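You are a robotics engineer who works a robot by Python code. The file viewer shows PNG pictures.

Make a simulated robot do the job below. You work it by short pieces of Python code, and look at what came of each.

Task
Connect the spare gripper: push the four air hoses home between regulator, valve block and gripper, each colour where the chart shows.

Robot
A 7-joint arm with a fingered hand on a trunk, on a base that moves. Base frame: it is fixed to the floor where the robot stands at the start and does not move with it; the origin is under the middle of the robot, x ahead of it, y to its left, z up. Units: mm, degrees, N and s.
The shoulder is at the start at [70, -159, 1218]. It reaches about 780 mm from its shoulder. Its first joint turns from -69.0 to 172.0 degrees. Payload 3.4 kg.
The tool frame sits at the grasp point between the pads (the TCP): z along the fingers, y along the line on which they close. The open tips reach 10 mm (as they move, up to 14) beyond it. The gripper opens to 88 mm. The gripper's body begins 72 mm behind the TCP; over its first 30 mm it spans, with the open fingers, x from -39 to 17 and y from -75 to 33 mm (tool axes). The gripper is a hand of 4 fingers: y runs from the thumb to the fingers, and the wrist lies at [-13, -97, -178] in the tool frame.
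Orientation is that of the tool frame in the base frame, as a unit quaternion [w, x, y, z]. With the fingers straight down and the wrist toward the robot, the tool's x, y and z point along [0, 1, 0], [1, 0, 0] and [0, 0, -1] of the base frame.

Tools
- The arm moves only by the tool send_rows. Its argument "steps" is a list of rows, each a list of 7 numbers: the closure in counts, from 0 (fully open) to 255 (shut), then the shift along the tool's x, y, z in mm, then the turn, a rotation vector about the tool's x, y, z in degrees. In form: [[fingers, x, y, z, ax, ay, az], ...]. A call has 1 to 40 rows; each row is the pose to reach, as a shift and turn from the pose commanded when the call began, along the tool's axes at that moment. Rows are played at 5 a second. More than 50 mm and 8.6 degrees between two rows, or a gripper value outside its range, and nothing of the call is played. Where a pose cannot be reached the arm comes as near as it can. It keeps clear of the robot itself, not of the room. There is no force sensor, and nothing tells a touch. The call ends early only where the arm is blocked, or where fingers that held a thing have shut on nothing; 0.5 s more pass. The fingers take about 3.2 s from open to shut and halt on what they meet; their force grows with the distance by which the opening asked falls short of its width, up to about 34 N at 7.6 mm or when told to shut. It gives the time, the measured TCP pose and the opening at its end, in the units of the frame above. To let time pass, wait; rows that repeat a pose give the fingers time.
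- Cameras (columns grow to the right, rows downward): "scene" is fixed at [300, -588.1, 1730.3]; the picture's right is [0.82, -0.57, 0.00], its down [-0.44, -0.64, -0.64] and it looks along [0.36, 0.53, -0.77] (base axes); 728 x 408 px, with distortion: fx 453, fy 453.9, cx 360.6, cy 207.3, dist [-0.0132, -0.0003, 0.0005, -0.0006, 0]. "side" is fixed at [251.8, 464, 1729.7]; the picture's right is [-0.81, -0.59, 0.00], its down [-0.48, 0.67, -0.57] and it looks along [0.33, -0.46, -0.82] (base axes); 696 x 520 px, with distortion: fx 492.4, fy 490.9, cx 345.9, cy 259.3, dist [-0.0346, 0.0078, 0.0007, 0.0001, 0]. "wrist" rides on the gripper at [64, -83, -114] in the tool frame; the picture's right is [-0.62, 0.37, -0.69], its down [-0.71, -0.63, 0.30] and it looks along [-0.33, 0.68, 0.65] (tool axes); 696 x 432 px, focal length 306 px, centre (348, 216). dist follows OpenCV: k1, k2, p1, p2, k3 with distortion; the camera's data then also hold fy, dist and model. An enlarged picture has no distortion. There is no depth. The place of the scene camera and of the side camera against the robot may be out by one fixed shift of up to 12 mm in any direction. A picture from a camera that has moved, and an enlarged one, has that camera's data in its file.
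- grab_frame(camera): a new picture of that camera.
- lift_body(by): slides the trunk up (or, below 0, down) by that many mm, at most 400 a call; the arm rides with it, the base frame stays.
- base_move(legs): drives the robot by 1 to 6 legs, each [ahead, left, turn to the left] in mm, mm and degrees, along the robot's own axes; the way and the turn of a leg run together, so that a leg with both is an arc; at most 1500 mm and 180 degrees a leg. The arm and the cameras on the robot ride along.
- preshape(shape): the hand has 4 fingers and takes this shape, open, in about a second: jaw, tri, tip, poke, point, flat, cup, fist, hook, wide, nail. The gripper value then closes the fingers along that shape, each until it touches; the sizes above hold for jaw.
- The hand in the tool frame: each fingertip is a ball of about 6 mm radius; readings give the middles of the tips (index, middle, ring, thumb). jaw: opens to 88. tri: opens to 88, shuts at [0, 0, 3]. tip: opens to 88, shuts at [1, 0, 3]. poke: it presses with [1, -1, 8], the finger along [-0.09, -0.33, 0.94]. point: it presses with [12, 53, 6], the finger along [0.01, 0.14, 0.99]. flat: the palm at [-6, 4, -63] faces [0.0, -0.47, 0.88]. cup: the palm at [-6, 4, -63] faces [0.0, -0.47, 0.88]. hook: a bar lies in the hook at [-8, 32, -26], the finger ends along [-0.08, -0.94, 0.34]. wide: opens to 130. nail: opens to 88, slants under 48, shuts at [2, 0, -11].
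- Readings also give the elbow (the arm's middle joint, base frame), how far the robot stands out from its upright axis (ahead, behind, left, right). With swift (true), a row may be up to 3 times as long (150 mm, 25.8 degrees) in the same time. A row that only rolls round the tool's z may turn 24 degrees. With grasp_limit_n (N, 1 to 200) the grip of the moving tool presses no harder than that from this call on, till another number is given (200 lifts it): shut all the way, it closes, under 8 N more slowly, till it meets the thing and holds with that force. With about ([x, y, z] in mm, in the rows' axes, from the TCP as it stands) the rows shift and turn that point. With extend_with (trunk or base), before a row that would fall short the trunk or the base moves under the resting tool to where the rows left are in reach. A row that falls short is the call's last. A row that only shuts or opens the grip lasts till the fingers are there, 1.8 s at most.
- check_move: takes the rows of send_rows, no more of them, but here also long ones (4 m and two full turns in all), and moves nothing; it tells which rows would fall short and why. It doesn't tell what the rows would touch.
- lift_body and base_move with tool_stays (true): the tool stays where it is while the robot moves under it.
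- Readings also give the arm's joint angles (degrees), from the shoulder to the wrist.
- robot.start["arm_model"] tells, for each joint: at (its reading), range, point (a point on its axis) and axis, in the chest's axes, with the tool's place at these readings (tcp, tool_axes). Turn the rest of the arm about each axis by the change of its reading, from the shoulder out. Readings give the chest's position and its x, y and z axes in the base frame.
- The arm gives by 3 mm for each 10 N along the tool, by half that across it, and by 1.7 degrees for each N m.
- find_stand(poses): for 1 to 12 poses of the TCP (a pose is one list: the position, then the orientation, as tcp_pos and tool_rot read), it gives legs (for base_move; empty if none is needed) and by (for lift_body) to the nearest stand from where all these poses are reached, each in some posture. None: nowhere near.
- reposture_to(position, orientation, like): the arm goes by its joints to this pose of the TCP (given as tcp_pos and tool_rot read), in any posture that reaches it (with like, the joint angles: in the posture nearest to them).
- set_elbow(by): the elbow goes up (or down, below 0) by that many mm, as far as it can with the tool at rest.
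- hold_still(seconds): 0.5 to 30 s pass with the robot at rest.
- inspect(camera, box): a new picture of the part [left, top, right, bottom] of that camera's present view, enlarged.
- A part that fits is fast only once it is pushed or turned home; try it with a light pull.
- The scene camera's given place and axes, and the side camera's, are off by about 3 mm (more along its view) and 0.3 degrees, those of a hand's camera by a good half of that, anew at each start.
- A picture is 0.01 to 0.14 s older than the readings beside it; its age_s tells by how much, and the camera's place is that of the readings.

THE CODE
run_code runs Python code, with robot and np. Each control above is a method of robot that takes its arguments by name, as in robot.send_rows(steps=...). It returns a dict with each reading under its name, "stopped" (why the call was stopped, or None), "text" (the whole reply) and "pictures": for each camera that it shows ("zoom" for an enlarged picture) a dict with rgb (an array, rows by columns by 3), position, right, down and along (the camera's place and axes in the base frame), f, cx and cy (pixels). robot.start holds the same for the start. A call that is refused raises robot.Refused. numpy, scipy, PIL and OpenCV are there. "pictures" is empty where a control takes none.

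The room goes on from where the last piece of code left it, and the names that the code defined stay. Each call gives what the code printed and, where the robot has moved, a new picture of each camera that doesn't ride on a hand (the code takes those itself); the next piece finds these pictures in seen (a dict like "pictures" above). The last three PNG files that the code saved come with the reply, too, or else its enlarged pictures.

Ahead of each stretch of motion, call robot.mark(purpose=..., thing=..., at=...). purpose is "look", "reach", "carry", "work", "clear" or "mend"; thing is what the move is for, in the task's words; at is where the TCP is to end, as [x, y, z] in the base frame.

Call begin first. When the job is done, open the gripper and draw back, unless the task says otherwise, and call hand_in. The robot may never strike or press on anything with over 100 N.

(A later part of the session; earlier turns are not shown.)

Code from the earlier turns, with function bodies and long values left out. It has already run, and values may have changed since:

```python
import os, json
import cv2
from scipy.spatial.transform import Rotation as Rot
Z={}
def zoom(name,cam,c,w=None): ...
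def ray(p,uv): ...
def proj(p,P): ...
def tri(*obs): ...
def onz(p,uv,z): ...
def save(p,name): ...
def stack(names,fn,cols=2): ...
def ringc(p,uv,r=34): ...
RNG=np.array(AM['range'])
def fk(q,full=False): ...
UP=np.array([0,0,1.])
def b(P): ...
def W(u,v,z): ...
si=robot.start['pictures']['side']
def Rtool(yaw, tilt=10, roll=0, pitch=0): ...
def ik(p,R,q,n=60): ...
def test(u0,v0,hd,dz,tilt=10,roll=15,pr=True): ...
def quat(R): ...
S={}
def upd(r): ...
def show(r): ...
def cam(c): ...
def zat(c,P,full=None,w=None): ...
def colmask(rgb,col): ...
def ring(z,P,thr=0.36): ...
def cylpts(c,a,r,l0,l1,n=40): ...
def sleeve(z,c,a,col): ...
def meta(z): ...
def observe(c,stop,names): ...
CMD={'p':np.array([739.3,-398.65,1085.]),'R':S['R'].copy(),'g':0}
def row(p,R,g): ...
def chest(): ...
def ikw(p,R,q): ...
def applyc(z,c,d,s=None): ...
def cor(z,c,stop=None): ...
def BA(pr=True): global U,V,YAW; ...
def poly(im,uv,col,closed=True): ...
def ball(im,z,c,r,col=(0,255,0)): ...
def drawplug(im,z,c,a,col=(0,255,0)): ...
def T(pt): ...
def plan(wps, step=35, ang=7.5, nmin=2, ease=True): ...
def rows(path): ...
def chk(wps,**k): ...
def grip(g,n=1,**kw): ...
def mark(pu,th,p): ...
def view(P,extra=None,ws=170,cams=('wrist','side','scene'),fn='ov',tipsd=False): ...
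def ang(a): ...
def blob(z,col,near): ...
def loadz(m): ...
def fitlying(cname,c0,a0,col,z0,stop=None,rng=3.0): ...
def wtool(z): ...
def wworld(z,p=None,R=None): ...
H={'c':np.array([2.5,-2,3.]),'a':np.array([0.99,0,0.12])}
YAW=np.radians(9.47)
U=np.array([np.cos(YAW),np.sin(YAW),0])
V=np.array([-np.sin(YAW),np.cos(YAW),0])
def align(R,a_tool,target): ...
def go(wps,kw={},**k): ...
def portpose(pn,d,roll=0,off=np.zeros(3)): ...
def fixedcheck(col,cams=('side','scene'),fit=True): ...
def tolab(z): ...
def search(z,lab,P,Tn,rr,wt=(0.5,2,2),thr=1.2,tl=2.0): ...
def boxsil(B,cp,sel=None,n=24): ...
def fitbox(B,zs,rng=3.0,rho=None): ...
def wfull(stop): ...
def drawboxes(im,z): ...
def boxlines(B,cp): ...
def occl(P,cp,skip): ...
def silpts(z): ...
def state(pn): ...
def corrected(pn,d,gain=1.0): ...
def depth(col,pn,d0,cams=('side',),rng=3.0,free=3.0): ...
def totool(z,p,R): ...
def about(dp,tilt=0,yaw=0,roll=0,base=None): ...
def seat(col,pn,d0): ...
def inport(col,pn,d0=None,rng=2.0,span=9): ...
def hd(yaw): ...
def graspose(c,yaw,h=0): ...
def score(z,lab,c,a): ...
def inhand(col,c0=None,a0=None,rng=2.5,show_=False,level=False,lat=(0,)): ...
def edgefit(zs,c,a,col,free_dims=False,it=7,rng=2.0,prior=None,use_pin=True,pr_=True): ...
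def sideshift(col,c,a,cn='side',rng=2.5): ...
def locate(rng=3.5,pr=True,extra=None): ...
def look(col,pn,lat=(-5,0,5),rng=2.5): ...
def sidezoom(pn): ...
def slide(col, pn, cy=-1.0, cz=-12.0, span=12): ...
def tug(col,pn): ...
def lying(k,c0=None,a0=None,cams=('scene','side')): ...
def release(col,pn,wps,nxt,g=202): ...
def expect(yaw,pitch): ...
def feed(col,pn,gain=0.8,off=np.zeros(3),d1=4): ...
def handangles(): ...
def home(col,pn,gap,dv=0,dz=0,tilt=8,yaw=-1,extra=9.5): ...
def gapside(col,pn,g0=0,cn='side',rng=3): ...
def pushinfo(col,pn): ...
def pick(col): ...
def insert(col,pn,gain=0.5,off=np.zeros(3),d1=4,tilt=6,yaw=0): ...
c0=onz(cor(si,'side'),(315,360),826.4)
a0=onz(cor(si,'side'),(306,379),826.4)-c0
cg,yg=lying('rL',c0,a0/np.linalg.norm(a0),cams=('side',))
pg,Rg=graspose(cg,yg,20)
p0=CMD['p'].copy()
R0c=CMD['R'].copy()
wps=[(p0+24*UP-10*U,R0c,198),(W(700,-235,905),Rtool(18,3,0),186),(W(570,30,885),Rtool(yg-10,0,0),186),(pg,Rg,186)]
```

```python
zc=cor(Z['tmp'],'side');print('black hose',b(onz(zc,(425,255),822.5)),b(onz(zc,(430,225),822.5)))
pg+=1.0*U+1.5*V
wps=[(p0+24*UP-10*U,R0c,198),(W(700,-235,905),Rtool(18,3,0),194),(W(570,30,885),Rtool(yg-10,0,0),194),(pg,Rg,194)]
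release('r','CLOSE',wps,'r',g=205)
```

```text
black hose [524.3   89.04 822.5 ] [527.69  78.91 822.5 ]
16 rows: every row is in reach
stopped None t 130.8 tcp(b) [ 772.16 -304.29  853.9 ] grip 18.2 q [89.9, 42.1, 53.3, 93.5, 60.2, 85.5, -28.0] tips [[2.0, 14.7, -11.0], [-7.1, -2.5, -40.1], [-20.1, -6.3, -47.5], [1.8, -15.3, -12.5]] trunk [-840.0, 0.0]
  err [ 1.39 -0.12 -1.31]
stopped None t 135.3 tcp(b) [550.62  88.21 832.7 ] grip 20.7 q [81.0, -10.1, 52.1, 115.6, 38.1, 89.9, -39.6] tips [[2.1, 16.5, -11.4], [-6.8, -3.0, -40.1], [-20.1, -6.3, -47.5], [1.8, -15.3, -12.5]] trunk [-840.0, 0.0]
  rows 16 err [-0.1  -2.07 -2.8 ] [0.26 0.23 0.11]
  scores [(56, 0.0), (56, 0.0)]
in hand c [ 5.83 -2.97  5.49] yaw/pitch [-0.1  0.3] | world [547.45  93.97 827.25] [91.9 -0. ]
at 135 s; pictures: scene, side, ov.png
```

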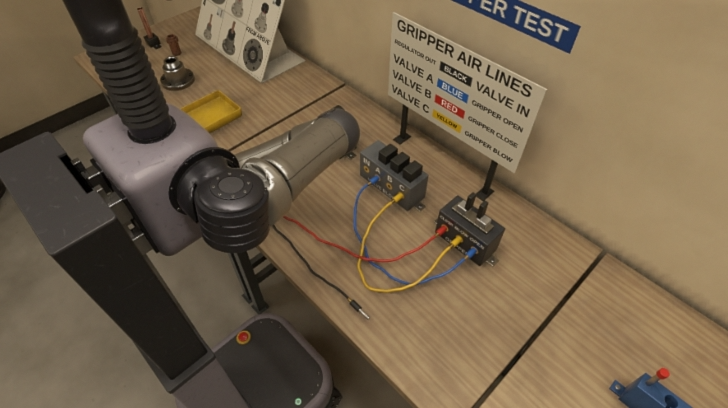

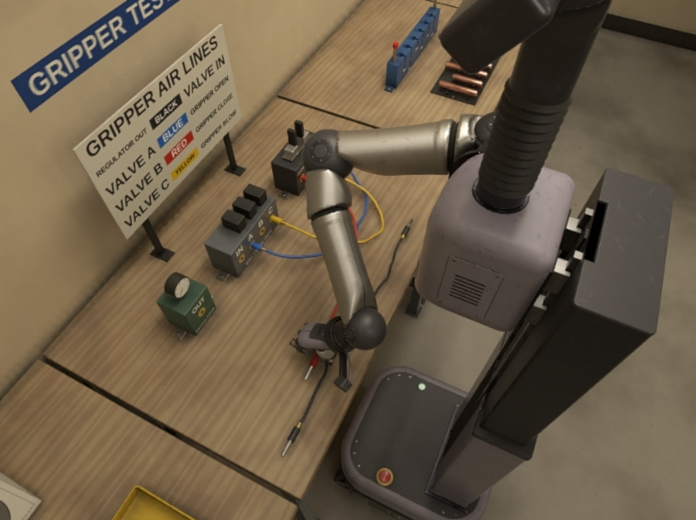

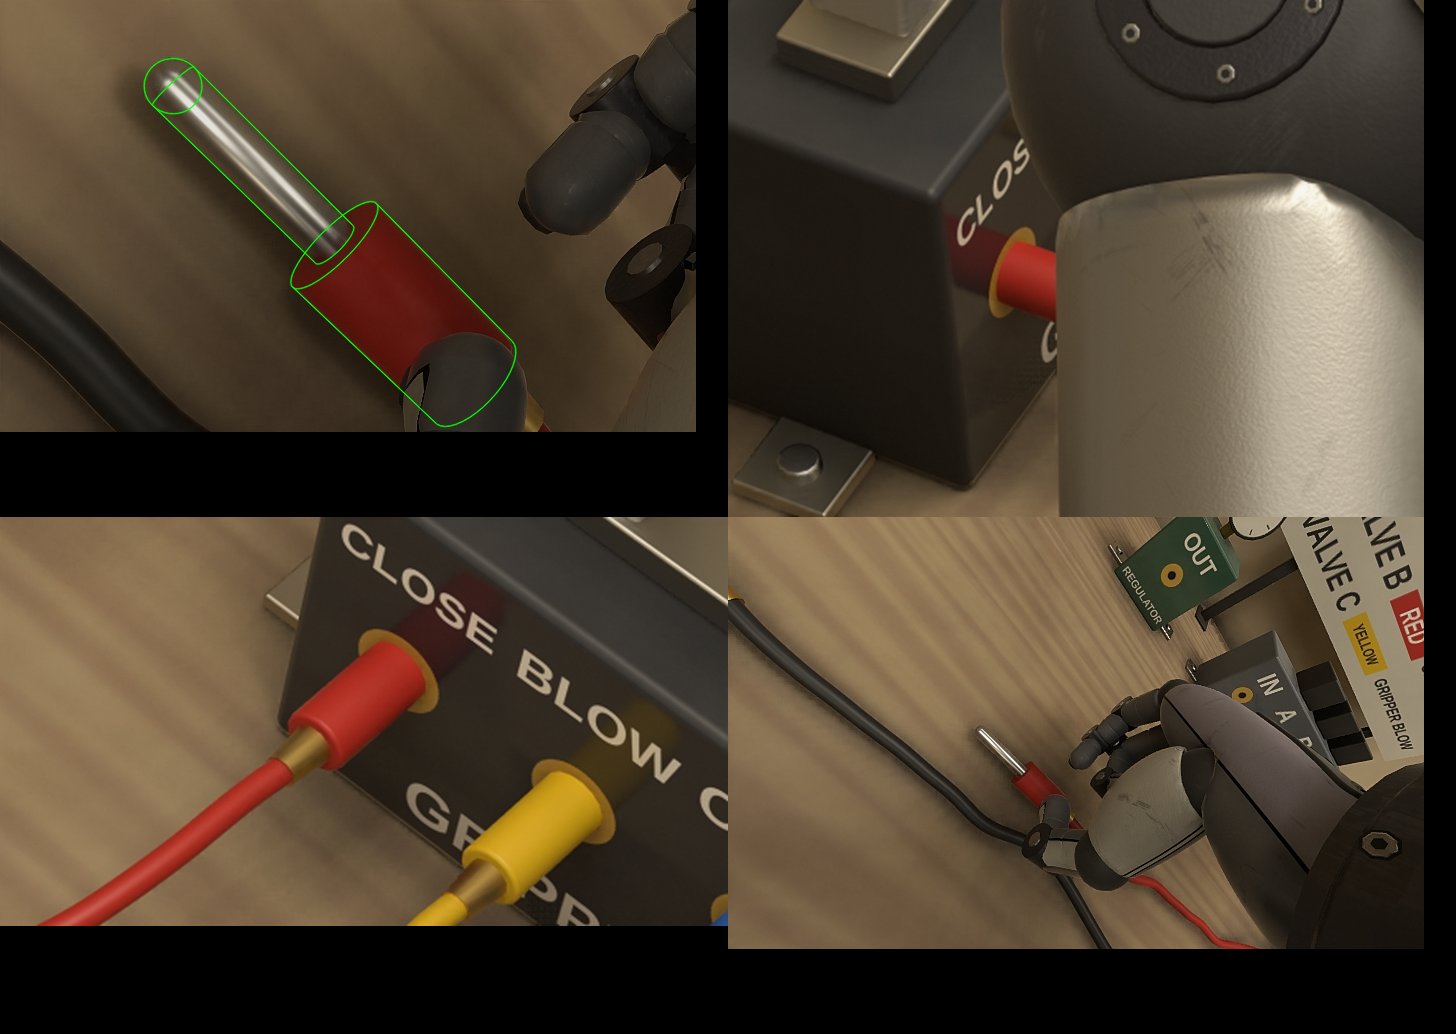

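```python
H['c'][0]-=0.7
if pick('r'):
    expect(-3,-5);p,R=portpose('B',14,-1,W(0,0.3,1.8));p0=CMD['p'].copy()
    wps=[(p0+18*UP,CMD['R'],255),(W(610,20,878),Rtool(55,-2,0),255),(W(715,-103,884),Rtool(4,-4,-1),255),(p,R,255)]
    if 'every row' in chk(wps,step=20,ang=8):
        mark('carry','red hose',p);r=go(wps,step=20,ang=8)
        if not r['stopped']:look('r','B')
```

```text
stopped None t 136.5 tcp(b) [549.38  87.5  816.3 ] grip 20.6 q [79.1, -11.0, 49.9, 113.2, 36.5, 88.6, -38.9] tips [[2.1, 16.5, -11.4], [-6.8, -3.0, -40.1], [-20.1, -6.3, -47.5], [2.1, -17.2, -12.8]] trunk [-840.0, 0.0]
  rows 4 err [ 0.   -1.94 -1.41] [0.26 0.23 0.11]
stopped None t 137.9 tcp(b) [549.2   87.02 816.3 ] grip 10.2 q [79.0, -11.0, 49.8, 113.2, 36.5, 88.6, -38.8] tips [[3.1, 9.0, -11.5], [-7.4, -3.4, -44.8], [-20.8, -5.0, -50.4], [1.8, -12.8, -12.5]] trunk [-840.0, 0.0]
  err [-0.18 -2.42 -1.41]
  scores [(51, 0.0), (26, -7.3), (52, -0.0), (52, 0.0), (51, 0.1), (40, 7.9)]
in hand c [ 5.79 -1.23 -9.83] yaw/pitch [-2.5 -0.6] | world [547.85  92.74 826.16] [94.3  0.8]
at 138 s; pictures: scene, side, pk.png
```

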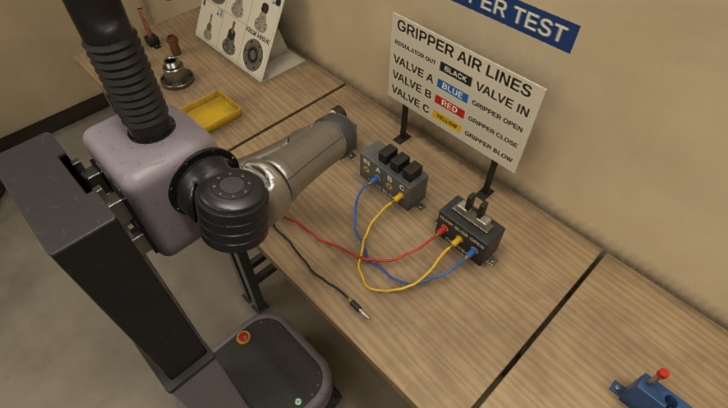

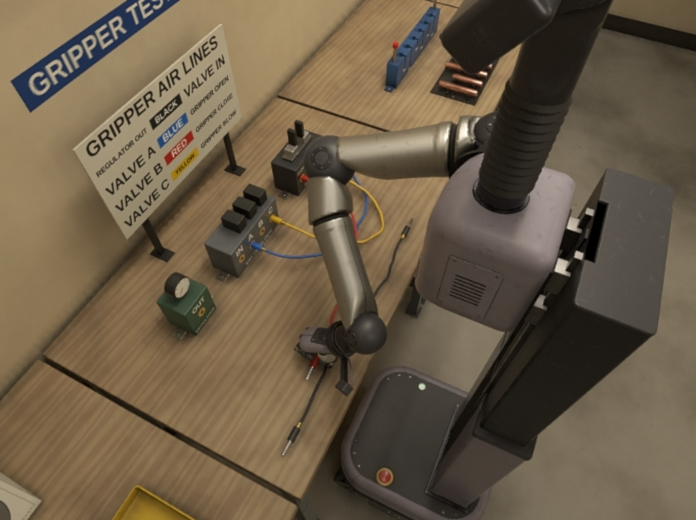

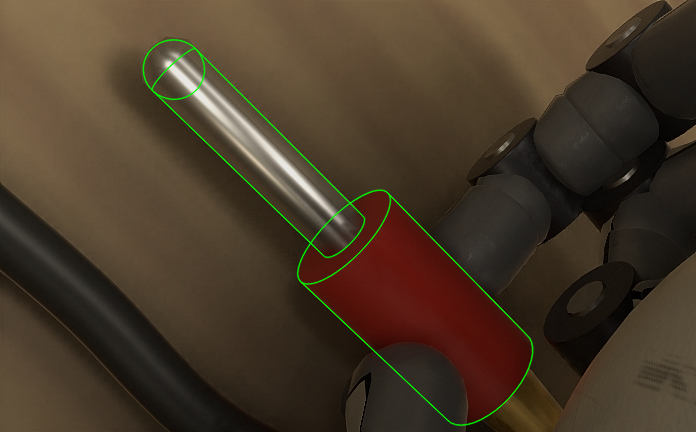

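```python
p=CMD['p']-2.5*UP;mark('mend','red hose',p)
grip(208);go([(p,CMD['R'],208)],step=8,nmin=1)
r=grip(255,grasp_limit_n=5);im=inhand('r',[5.8,-1.5,-11.3],[1,0,0]);save(im,'pk')
if H['c'][2]<-10.5:
    expect(-3,-5);p,R=portpose('B',14,-1,W(0,0.3,1.8));p0=CMD['p'].copy()
    wps=[(p0+20*UP,CMD['R'],255),(W(610,20,878),Rtool(55,-2,0),255),(W(715,-103,884),Rtool(4,-4,-1),255),(p,R,255)]
    if 'every row' in chk(wps,step=20,ang=8):
        mark('carry','red hose',p);r=go(wps,step=20,ang=8)
        if not r['stopped']:look('r','B')
```

```text
stopped None t 139.2 tcp(b) [550.9   88.06 815.9 ] grip 16.8 q [79.1, -11.0, 49.9, 113.2, 36.6, 88.6, -38.9] tips [[1.8, 14.1, -10.2], [-7.2, -3.2, -40.0], [-20.8, -6.1, -46.6], [1.9, -15.6, -11.3]] trunk [-840.0, 0.0]
  err [ 1.52 -1.39 -1.81]
stopped None t 139.9 tcp(b) [550.85  88.37 815.5 ] grip 17.1 q [79.0, -11.0, 49.9, 113.0, 36.6, 88.5, -38.9] tips [[1.8, 14.1, -10.2], [-7.2, -3.2, -40.0], [-20.8, -6.1, -46.6], [1.9, -15.6, -11.3]] trunk [-840.0, 0.0]
  rows 2 err [ 1.47 -1.07  0.29] [0.18 0.31 0.11]
stopped None t 141.2 tcp(b) [548.92  89.   815.7 ] grip 10.7 q [78.9, -11.1, 49.8, 113.0, 36.5, 88.5, -38.9] tips [[4.0, 9.8, -10.8], [-7.0, -3.0, -44.4], [-21.1, -6.0, -51.1], [1.8, -13.5, -12.1]] trunk [-840.0, 0.0]
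  err [-0.46 -0.45  0.49]
  scores [(52, 0.0), (25, -7.7), (52, 0.0), (52, 0.0), (52, 0.0), (34, 9.0)]
in hand c [  5.63  -1.51 -11.28] yaw/pitch [-2.8 -1.9] | world [547.32  94.55 827.  ] [94.6  2. ]
17 rows: every row is in reach
stopped None t 146.0 tcp(b) [ 732.25 -116.87  854.2 ] grip 10.4 q [85.6, 15.1, 60.4, 83.9, 82.3, 96.8, -16.5] tips [[4.0, 9.8, -10.8], [-6.6, -2.6, -47.5], [-21.7, -5.0, -53.3], [1.8, -13.5, -12.1]] trunk [-840.0, 0.0]
  rows 17 err [ 2.39  0.27 -1.65] [ 0.13 -0.18  0.11]
  scores [(63, 0.0), (63, 0.0), (63, 0.0), (63, 0.0), (63, -0.0), (62, 0.1), (63, -0.0), (38, 6.1)]
in hand c [  5.46  -0.82 -10.79] yaw/pitch [-1.2 -7.7] | world [ 738.63 -116.2   864.48] [-1.6  2.9]
locate: shift [-0.11  0.5  -1.2 ] sd [0.19 0.34 0.5 ] rot [ 0.01  0.01 -0.12] n 112 112 med px 0.24 
B tip-port [-12.32  -0.36   0.56] shoulder-port [-42.27   0.56  -0.96] yaw/pitch [-1.8  2.9]
side shift [0.81 0.26 0.09] n 19
locate: shift [ 0.01  0.87 -0.53] sd [0.19 0.31 0.47] rot [ 0.04 -0.05 -0.12] n 110 112 med px 0.43 [0.98 0.09]
B tip-port [-12.11   0.05   1.17] shoulder-port [-42.06   0.96  -0.38] yaw/pitch [-1.8  3. ]
at 146 s; pictures: scene, side, pk.png, ov.png
```

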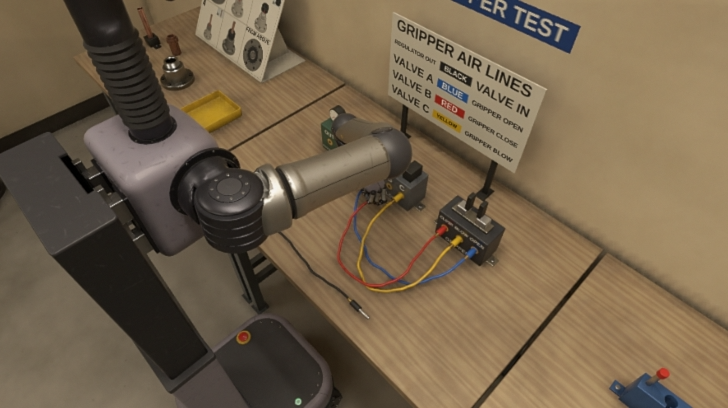

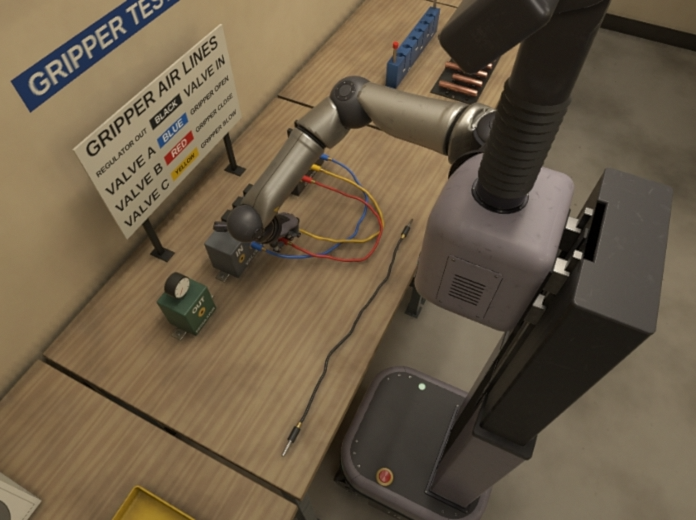

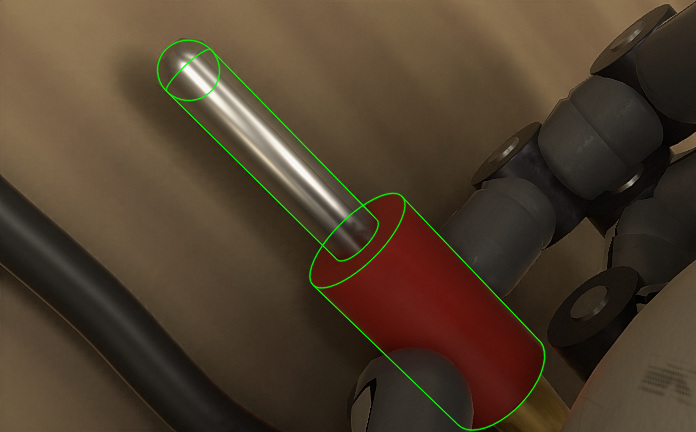

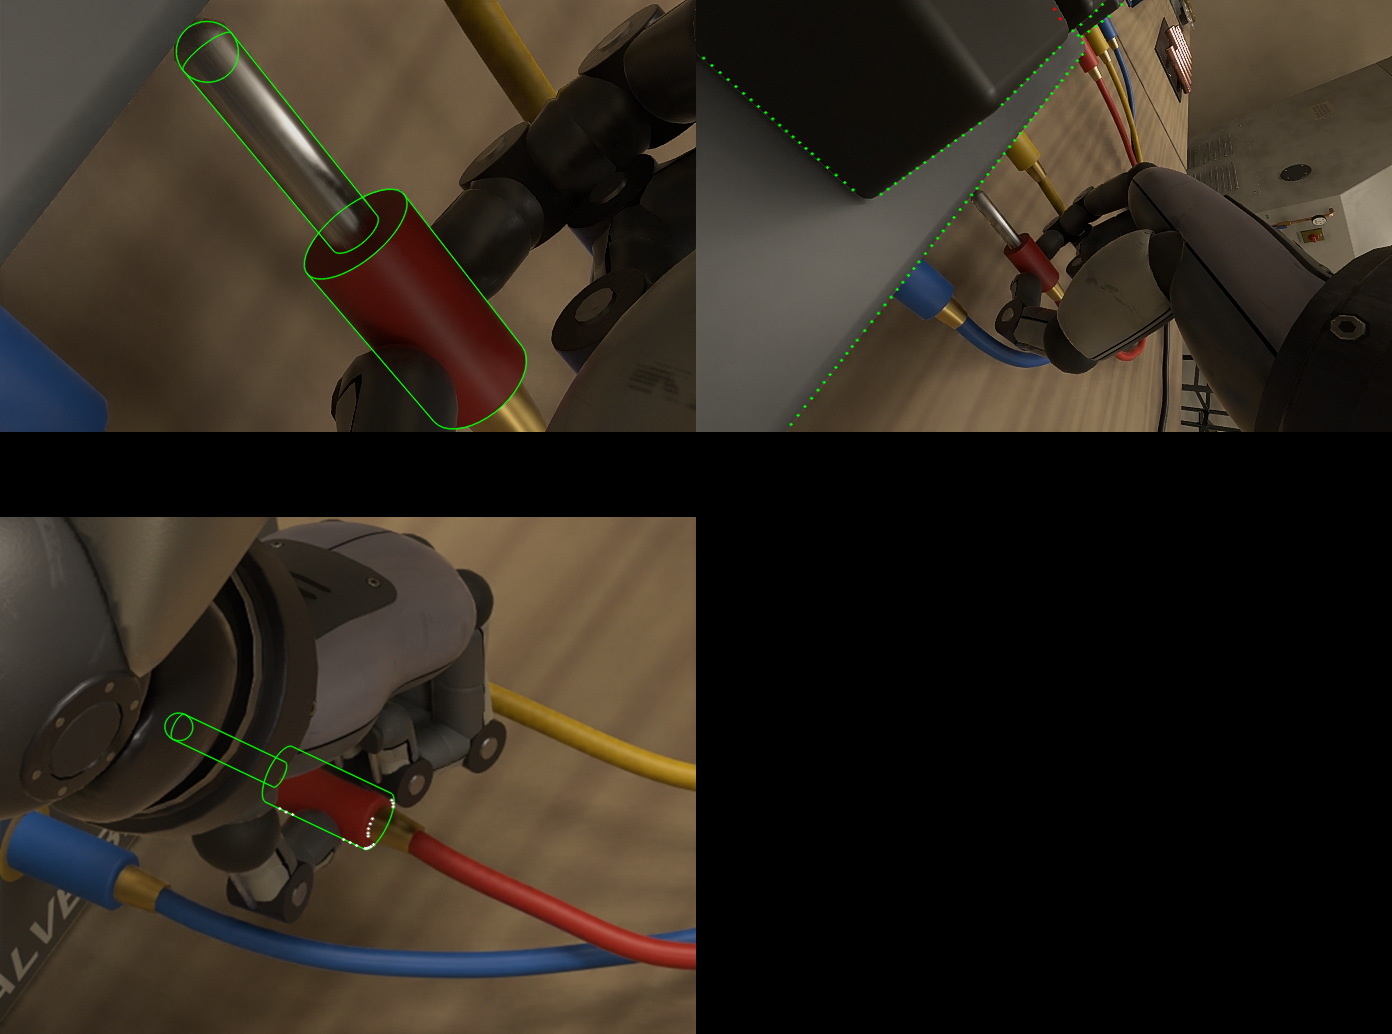

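```python
insert('r','B',gain=0.4,off=W(0,0.1,0.4),tilt=6,yaw=-1)
```

```text
stopped None t 147.7 tcp(b) [ 751.88 -118.32  852.9 ] grip 10.3 q [85.3, 13.3, 60.6, 77.6, 82.9, 96.7, -22.4] tips [[4.0, 9.8, -10.8], [-6.6, -2.6, -47.5], [-21.7, -5.0, -53.3], [1.8, -13.5, -12.1]] trunk [-840.0, 0.0]
  rows 6 err [ 0.66 -0.63 -3.2 ] [ 0.18 -0.1  -0.03]
locate: shift [-0.08  0.35 -0.45] sd [0.24 0.19 0.22] rot [0.01 0.   0.01] n 114 114 med px 0.25 
pinch-port [-37.48  -0.08   0.27] lag [ 0.54  0.02 -2.35]
  rear edge score 0.74 c [  5.46  -0.86 -11.05]
B tip-port [ 7.86 -0.82 -0.63] shoulder-port [-22.14  -0.82  -0.63] yaw/pitch [-0. -0.]
side shift [ 0.35 -0.01  0.12] n 22
   B side gap 21.72 v off -0.08
tilt/yaw now -6.1233052912803725 -2.392765366782927
stopped None t 150.2 tcp(b) [ 778.22 -119.06  853.3 ] grip 7.0 q [86.6, 13.2, 58.2, 80.1, 75.1, 91.5, -14.5] tips [[3.6, 9.2, -10.9], [-8.2, -2.8, -49.6], [-21.4, -3.4, -54.7], [-0.1, -11.2, -12.6]] trunk [-840.0, 0.0]
  rows 11 err [-7.44 -2.15 -2.78] [ 0.25  0.04 -0.15]
locate: shift [ 0.29  1.52 -0.57] sd [0.2  0.19 0.19] rot [ 0.03 -0.02 -0.02] n 170 172 med px 0.23 
pinch-port [-12.79   0.9    0.34] lag [-6.72  0.2  -2.9 ]
  rear edge score 0.0 c [ -6.48  -0.56 -11.78]
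B tip-port [32.71  0.21 -0.05] shoulder-port [ 2.71  0.21 -0.05] yaw/pitch [-0.  0.]
side shift [-0.13 -0.6   0.33] n 13
   B side gap -0.04 v off -0.8
at 150 s; pictures: scene, side, ov0.png, ov.png
```

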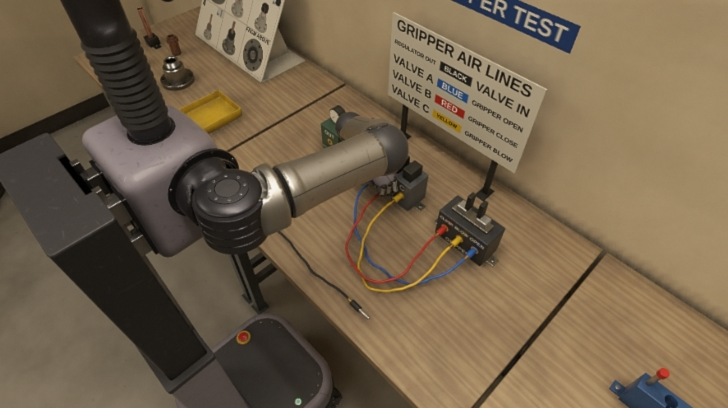

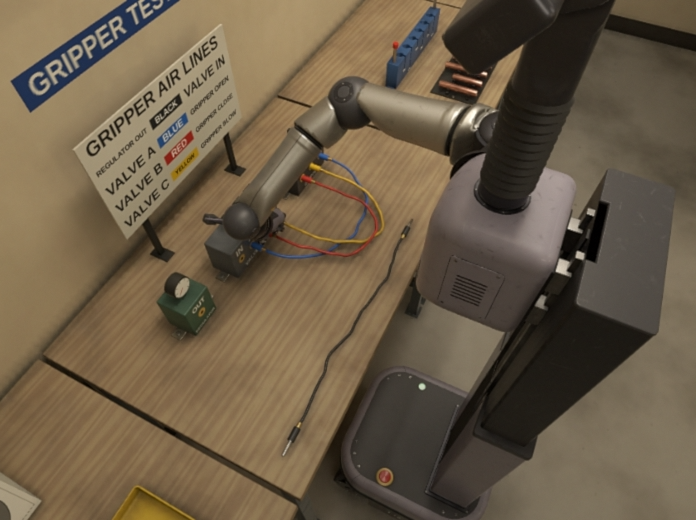

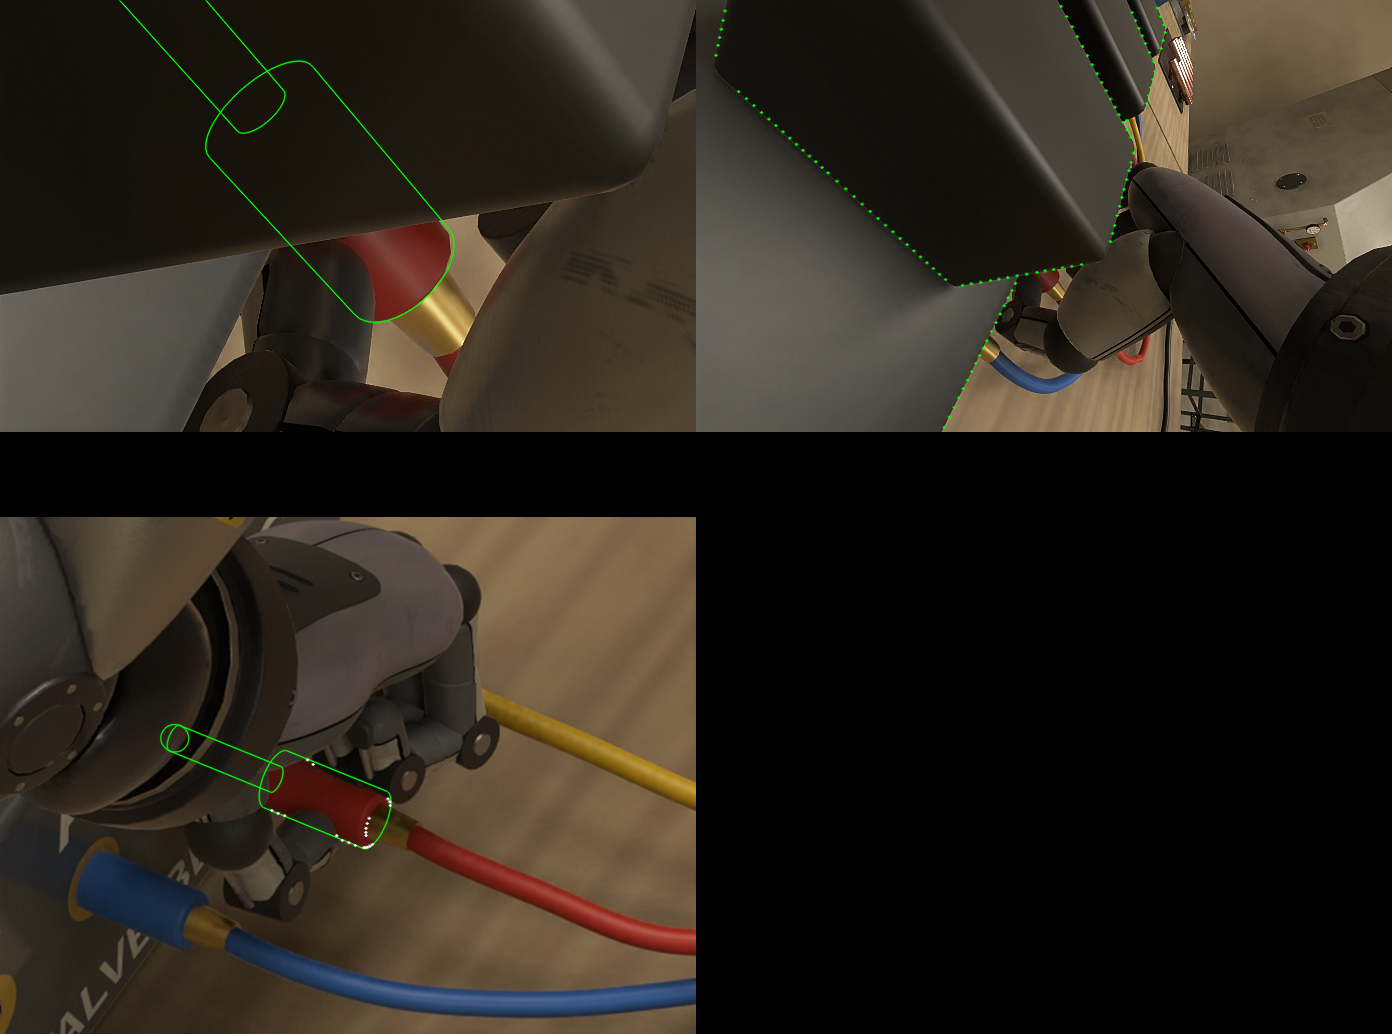

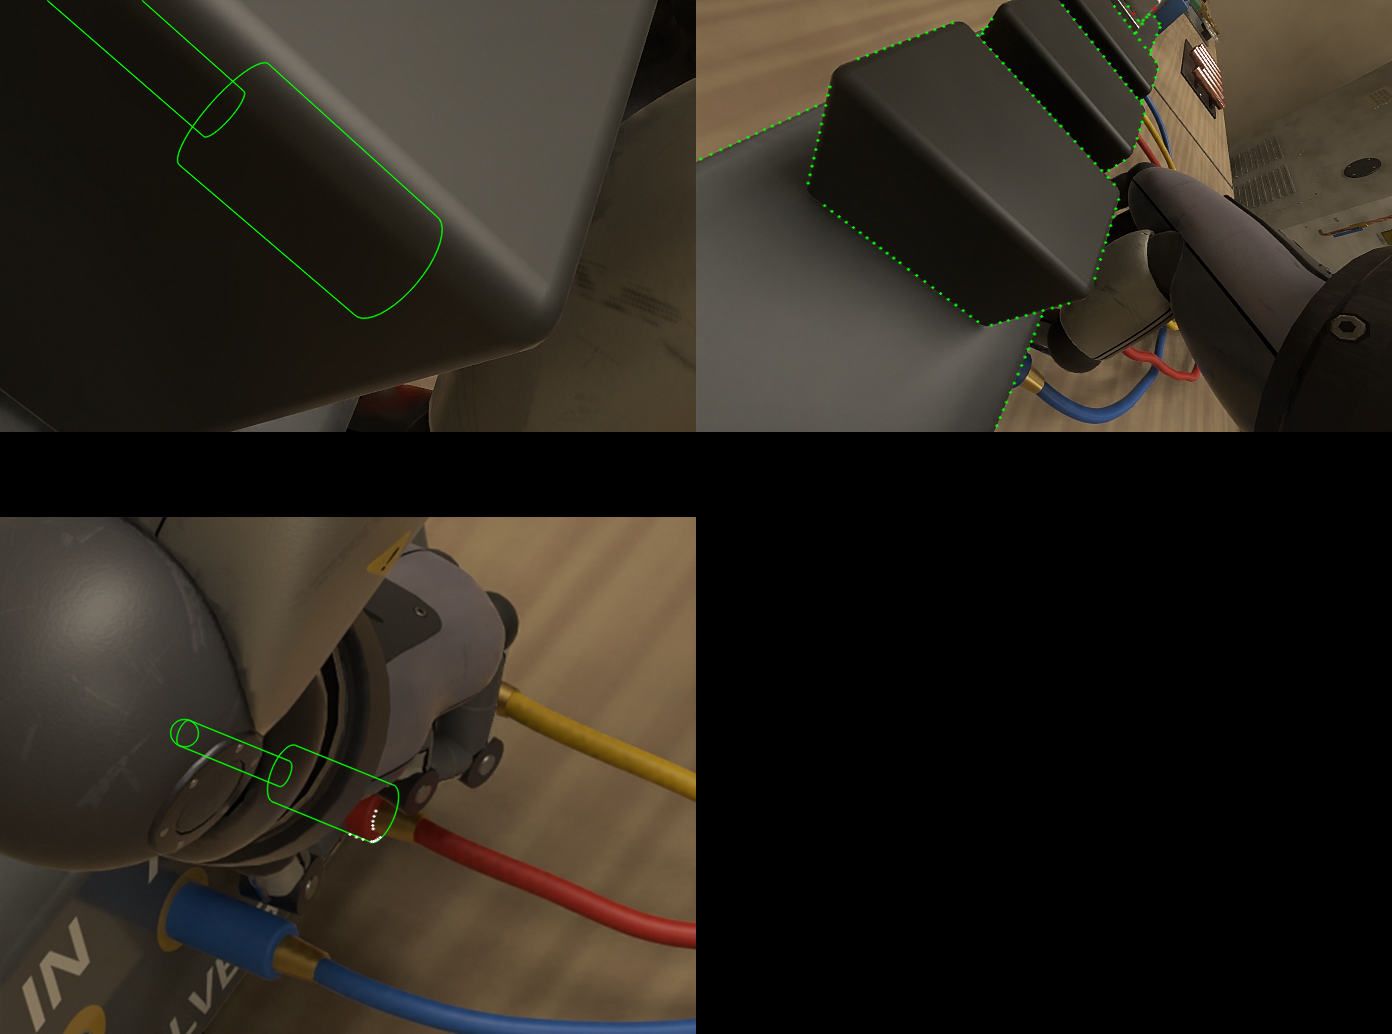

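```python
tug('r','B')
cg,yg=lying('kL',cams=('side',))
pg,Rg=graspose(cg,yg,20)
H.update(c=np.array([5.5,-1,-11.5]));expect(-4,-6);pO,RO=portpose('OUT',14,0)
tests=[(W(700,-50,905),Rtool(20,3,0)),(pg,Rg),(pg-20*UP,Rg),(W(610,190,870),Rtool(50,0,0)),(pO,RO),(pO+25*U,RO),(pO+55*U,Rtool(0,6,0))]
print(robot.check_move(steps=[row(p,R,190) for p,R in tests])['text'])
print(robot.find_stand(poses=[[float(x) for x in p]+quat(R) for p,R in tests])['text'])
pI,RI=portpose('IN',14,-2)
tests+=[graspose(W(512,-235,826),-85),(W(600,-150,880),Rtool(-45,0,0)),(pI,RI),(pI+55*U,Rtool(0,6,0))]
for u0,v0,h_ in[(283,-40,0),(283,20,0),(283,0,15),(280,20,20),(275,40,25)]:
    Rc=Rot.from_euler('z',np.radians(h_)+YAW).as_matrix();c=W(u0,v0,1217);q=np.array(S['r']['joint angles']);out=[]
    for p,R in tests:
        q,ep,er,el=ik(Rc.T@(p-c),Rc.T@R,q,30);m=np.minimum(q-RNG[:,0],RNG[:,1]-q);out.append(f"{m.min():.0f}(j{m.argmin()+1},{q[3]:.0f}){'!' if ep>1 else ''}")
    print(u0,v0,h_,' '.join(out))
```

```text
stopped None t 151.9 tcp(b) [ 776.13 -117.6   855.7 ] grip 8.5 q [87.1, 14.0, 58.1, 82.4, 75.0, 91.8, -13.2] tips [[3.6, 9.2, -10.9], [-8.2, -2.8, -49.6], [-21.4, -3.4, -54.7], [3.1, -13.4, -11.2]] trunk [-840.0, 0.0]
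  rows 6 err [ 2.47 -0.69 -0.38] [ 0.25  0.04 -0.04]
locate: shift [-0.62  0.47 -1.27] sd [0.2  0.18 0.19] rot [ 0.07 -0.02 -0.  ] n 169 170 med px 0.24 
pinch-port [-16.02   0.62   1.55] lag [ 2.04 -0.08 -1.69]
  rear edge score 0.01 c [ -2.25  -0.66 -11.33]
B tip-port [29.47 -0.07  1.16] shoulder-port [-0.53 -0.07  1.16] yaw/pitch [-0.  0.]
side shift [0.67 0.13 0.12] n 18
   B side gap -0.21 v off 0.05
  fit n [35] med px 0.55 [0.   0.01]
side [421.78 229.34 826.38] [83.7 -0. ]
would fall short: row 2, 3, 4, 5, 6, 7 (row 2: the arm would meet the robot's body; short by 155.0 mm and 25.0 degrees; no clear posture reaches the last pose from here; it does with the base 71.0 mm ahead and 71.0 to the left; it does with the tool turned by [29.0, 5.0, 3.0] degrees about the base axes; with extend_with the robot looks for a place from which the rows are in reach)
fingertips at the last pose, as now bent (base frame): [[759.0, 233.0, 863.0], [743.0, 242.0, 901.0], [729.0, 240.0, 905.0], [755.0, 255.0, 864.0]]
legs: [[0.0, 75.0, 0.0], [0.0, 0.0, 30.0]]
by: -100.0
283 -40 0 26(j2,104) 0(j2,83)! 2(j2,80) 0(j2,70)! 0(j2,2)! 0(j2,2)! 0(j2,2)! 0(j2,2)! 0(j6,10)! 0(j2,10)! 0(j2,10)!
283 20 0 32(j4,112) 0(j2,99)! 0(j6,96)! 0(j6,88)! 4(j6,41) 0(j2,23)! 1(j2,34) 27(j4,117) 28(j4,116) 25(j2,78) 26(j2,76)
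283 0 15 24(j4,120) 0(j2,99) 0(j6,96) 12(j2,93) 19(j2,59) 17(j2,49) 18(j2,54) 20(j4,124) 20(j4,124) 34(j6,89) 37(j2,87)
280 20 20 19(j4,125) 2(j2,106) 4(j6,103) 18(j2,101) 25(j6,70) 24(j6,62) 27(j2,66) 21(j4,123) 17(j4,127) 37(j6,95) 44(j6,93)
275 40 25 15(j4,129) 5(j2,112) 7(j2,109) 24(j2,109) 30(j6,78) 29(j6,72) 34(j6,75) 23(j4,121) 16(j4,128) 44(j6,100) 46(j4,98)
at 152 s; pictures: scene, side, ov.png, ly.png
```

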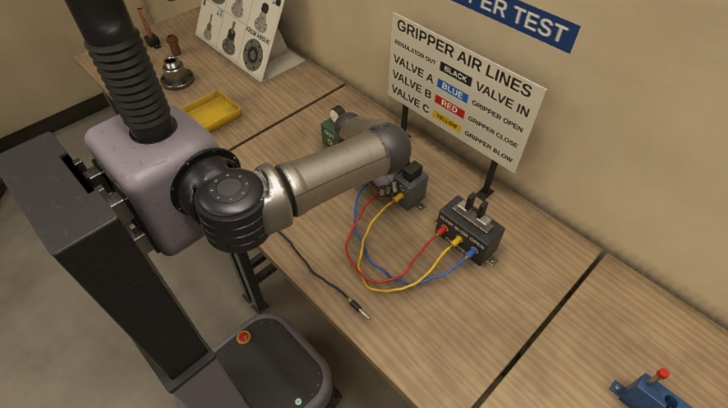

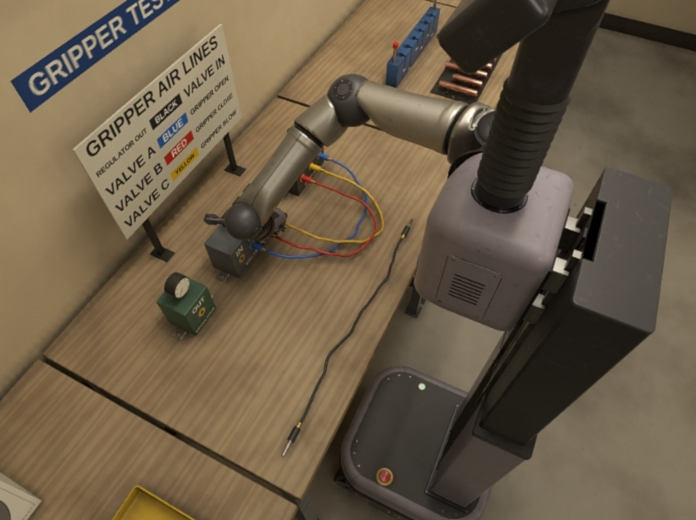

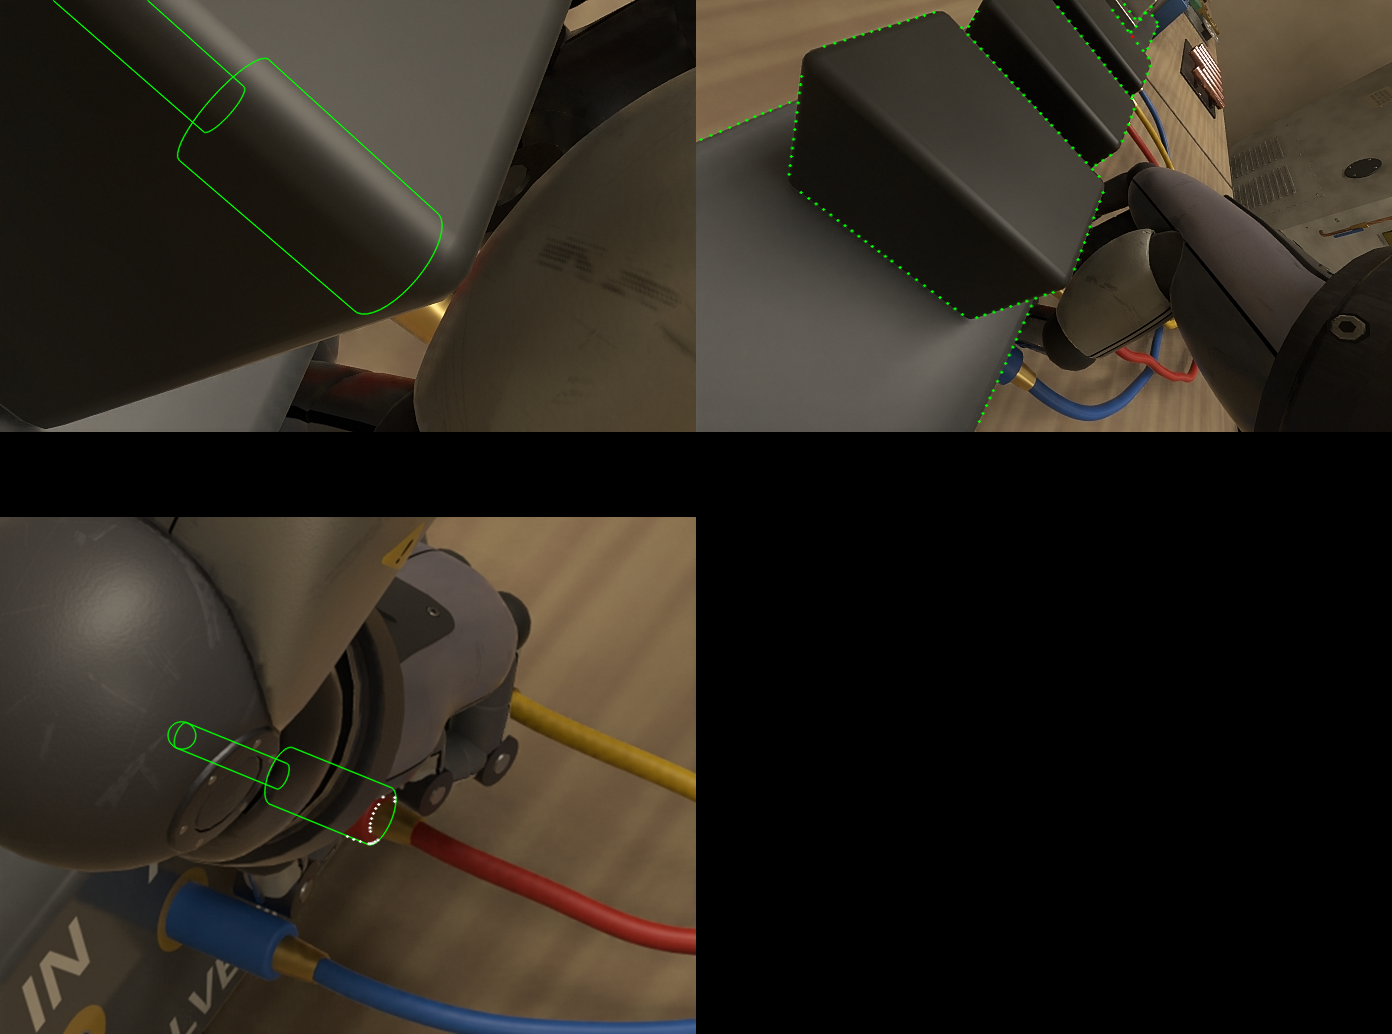

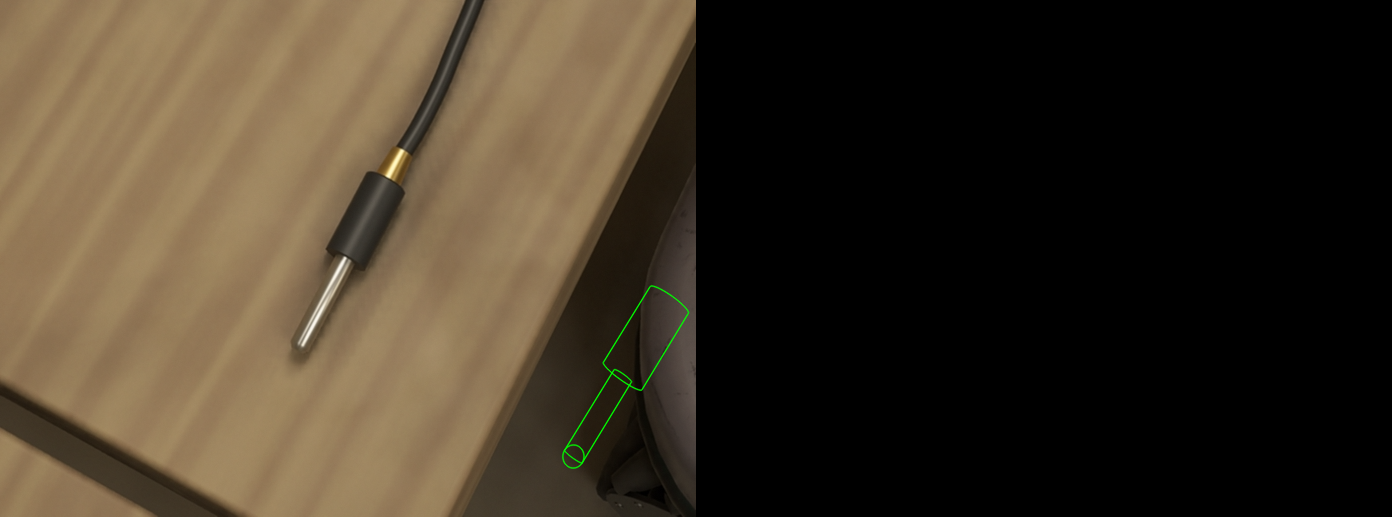

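```python
_cm=colmask
def colmask(rgb,col):
    if col!='k':return _cm(rgb,col)
    s=cv2.GaussianBlur(rgb,(0,0),0.8).astype(float);r,bl=s[...,0],s[...,2];return (r<110)&((r-bl)<22)
cg,yg=lying('kL',cams=('side',))
pg,Rg=graspose(cg,yg,20)
tests=[(W(700,-50,905),Rtool(20,3,0)),(pg,Rg),(pg-20*UP,Rg),(W(610,190,870),Rtool(50,0,0)),(pO,RO),(pO+25*U,RO),(pO+55*U,Rtool(0,6,0))]
print(robot.check_move(steps=[row(p,R,190) for p,R in tests])['text'])
tests+=[graspose(W(512,-235,826),-85),(W(600,-150,880),Rtool(-45,0,0)),(pI,RI),(pI+55*U,Rtool(0,6,0))]
print(robot.find_stand(poses=[[float(x) for x in p]+quat(R) for p,R in tests])['text'])
for u0,v0,h_ in[(283,0,15),(280,20,20),(265,30,22),(260,60,18)]:
    Rc=Rot.from_euler('z',np.radians(h_)+YAW).as_matrix();c=W(u0,v0,1217);q=np.array(S['r']['joint angles']);out=[]
    for p,R in tests:
        q,ep,er,el=ik(Rc.T@(p-c),Rc.T@R,q,30);m=np.minimum(q-RNG[:,0],RNG[:,1]-q);out.append(f"{m.min():.0f}(j{m.argmin()+1},{q[3]:.0f}){'!' if ep>1 else ''}")
    leg=Rc.T@(W(480,268,1217)-c);dd=np.linalg.norm(np.maximum(np.abs(leg[:2])-135,0))-92
    print(u0,v0,h_,' '.join(out),'leg clearance',round(dd))
zoom('leg','scene',(250,280),150);save(Z['leg'],'leg')
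```

```text
fit n [81] med px 0.21 [-0.06  0.01]
side [515.07 236.7  826.38] [90.5 -0. ]
would fall short: row 2, 3, 4, 5, 6, 7 (row 2: the arm would meet the robot's body; short by 91.0 mm and 19.0 degrees; no clear posture reaches the last pose from here; it does with the base 71.0 mm ahead and 71.0 to the left; it does with the tool turned by [29.0, 5.0, 3.0] degrees about the base axes; with extend_with the robot looks for a place from which the rows are in reach)
fingertips at the last pose, as now bent (base frame): [[759.0, 233.0, 863.0], [743.0, 242.0, 901.0], [729.0, 240.0, 905.0], [755.0, 255.0, 864.0]]
legs: [[0.0, 75.0, 0.0], [0.0, 0.0, 30.0]]
by: -100.0
283 0 15 24(j4,120) 10(j2,101) 12(j2,98) 12(j2,93) 19(j2,59) 17(j2,49) 18(j2,54) 20(j4,124) 20(j4,124) 34(j6,89) 37(j2,87) leg clearance 52
280 20 20 19(j4,125) 13(j2,108) 15(j2,105) 18(j2,101) 25(j6,70) 24(j6,62) 27(j2,66) 21(j4,123) 17(j4,127) 37(j6,95) 44(j6,93) leg clearance 49
265 30 22 19(j4,125) 16(j2,111) 17(j2,108) 22(j2,104) 27(j6,70) 26(j6,62) 30(j2,67) 24(j4,120) 19(j4,125) 37(j6,94) 45(j6,92) leg clearance 62
260 60 18 20(j4,124) 17(j2,115) 19(j2,112) 22(j2,107) 27(j6,71) 26(j6,63) 29(j2,68) 28(j4,116) 22(j4,122) 38(j6,93) 46(j6,91) leg clearance 47
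at 152 s; pictures: scene, side, ly.png, leg.png
```

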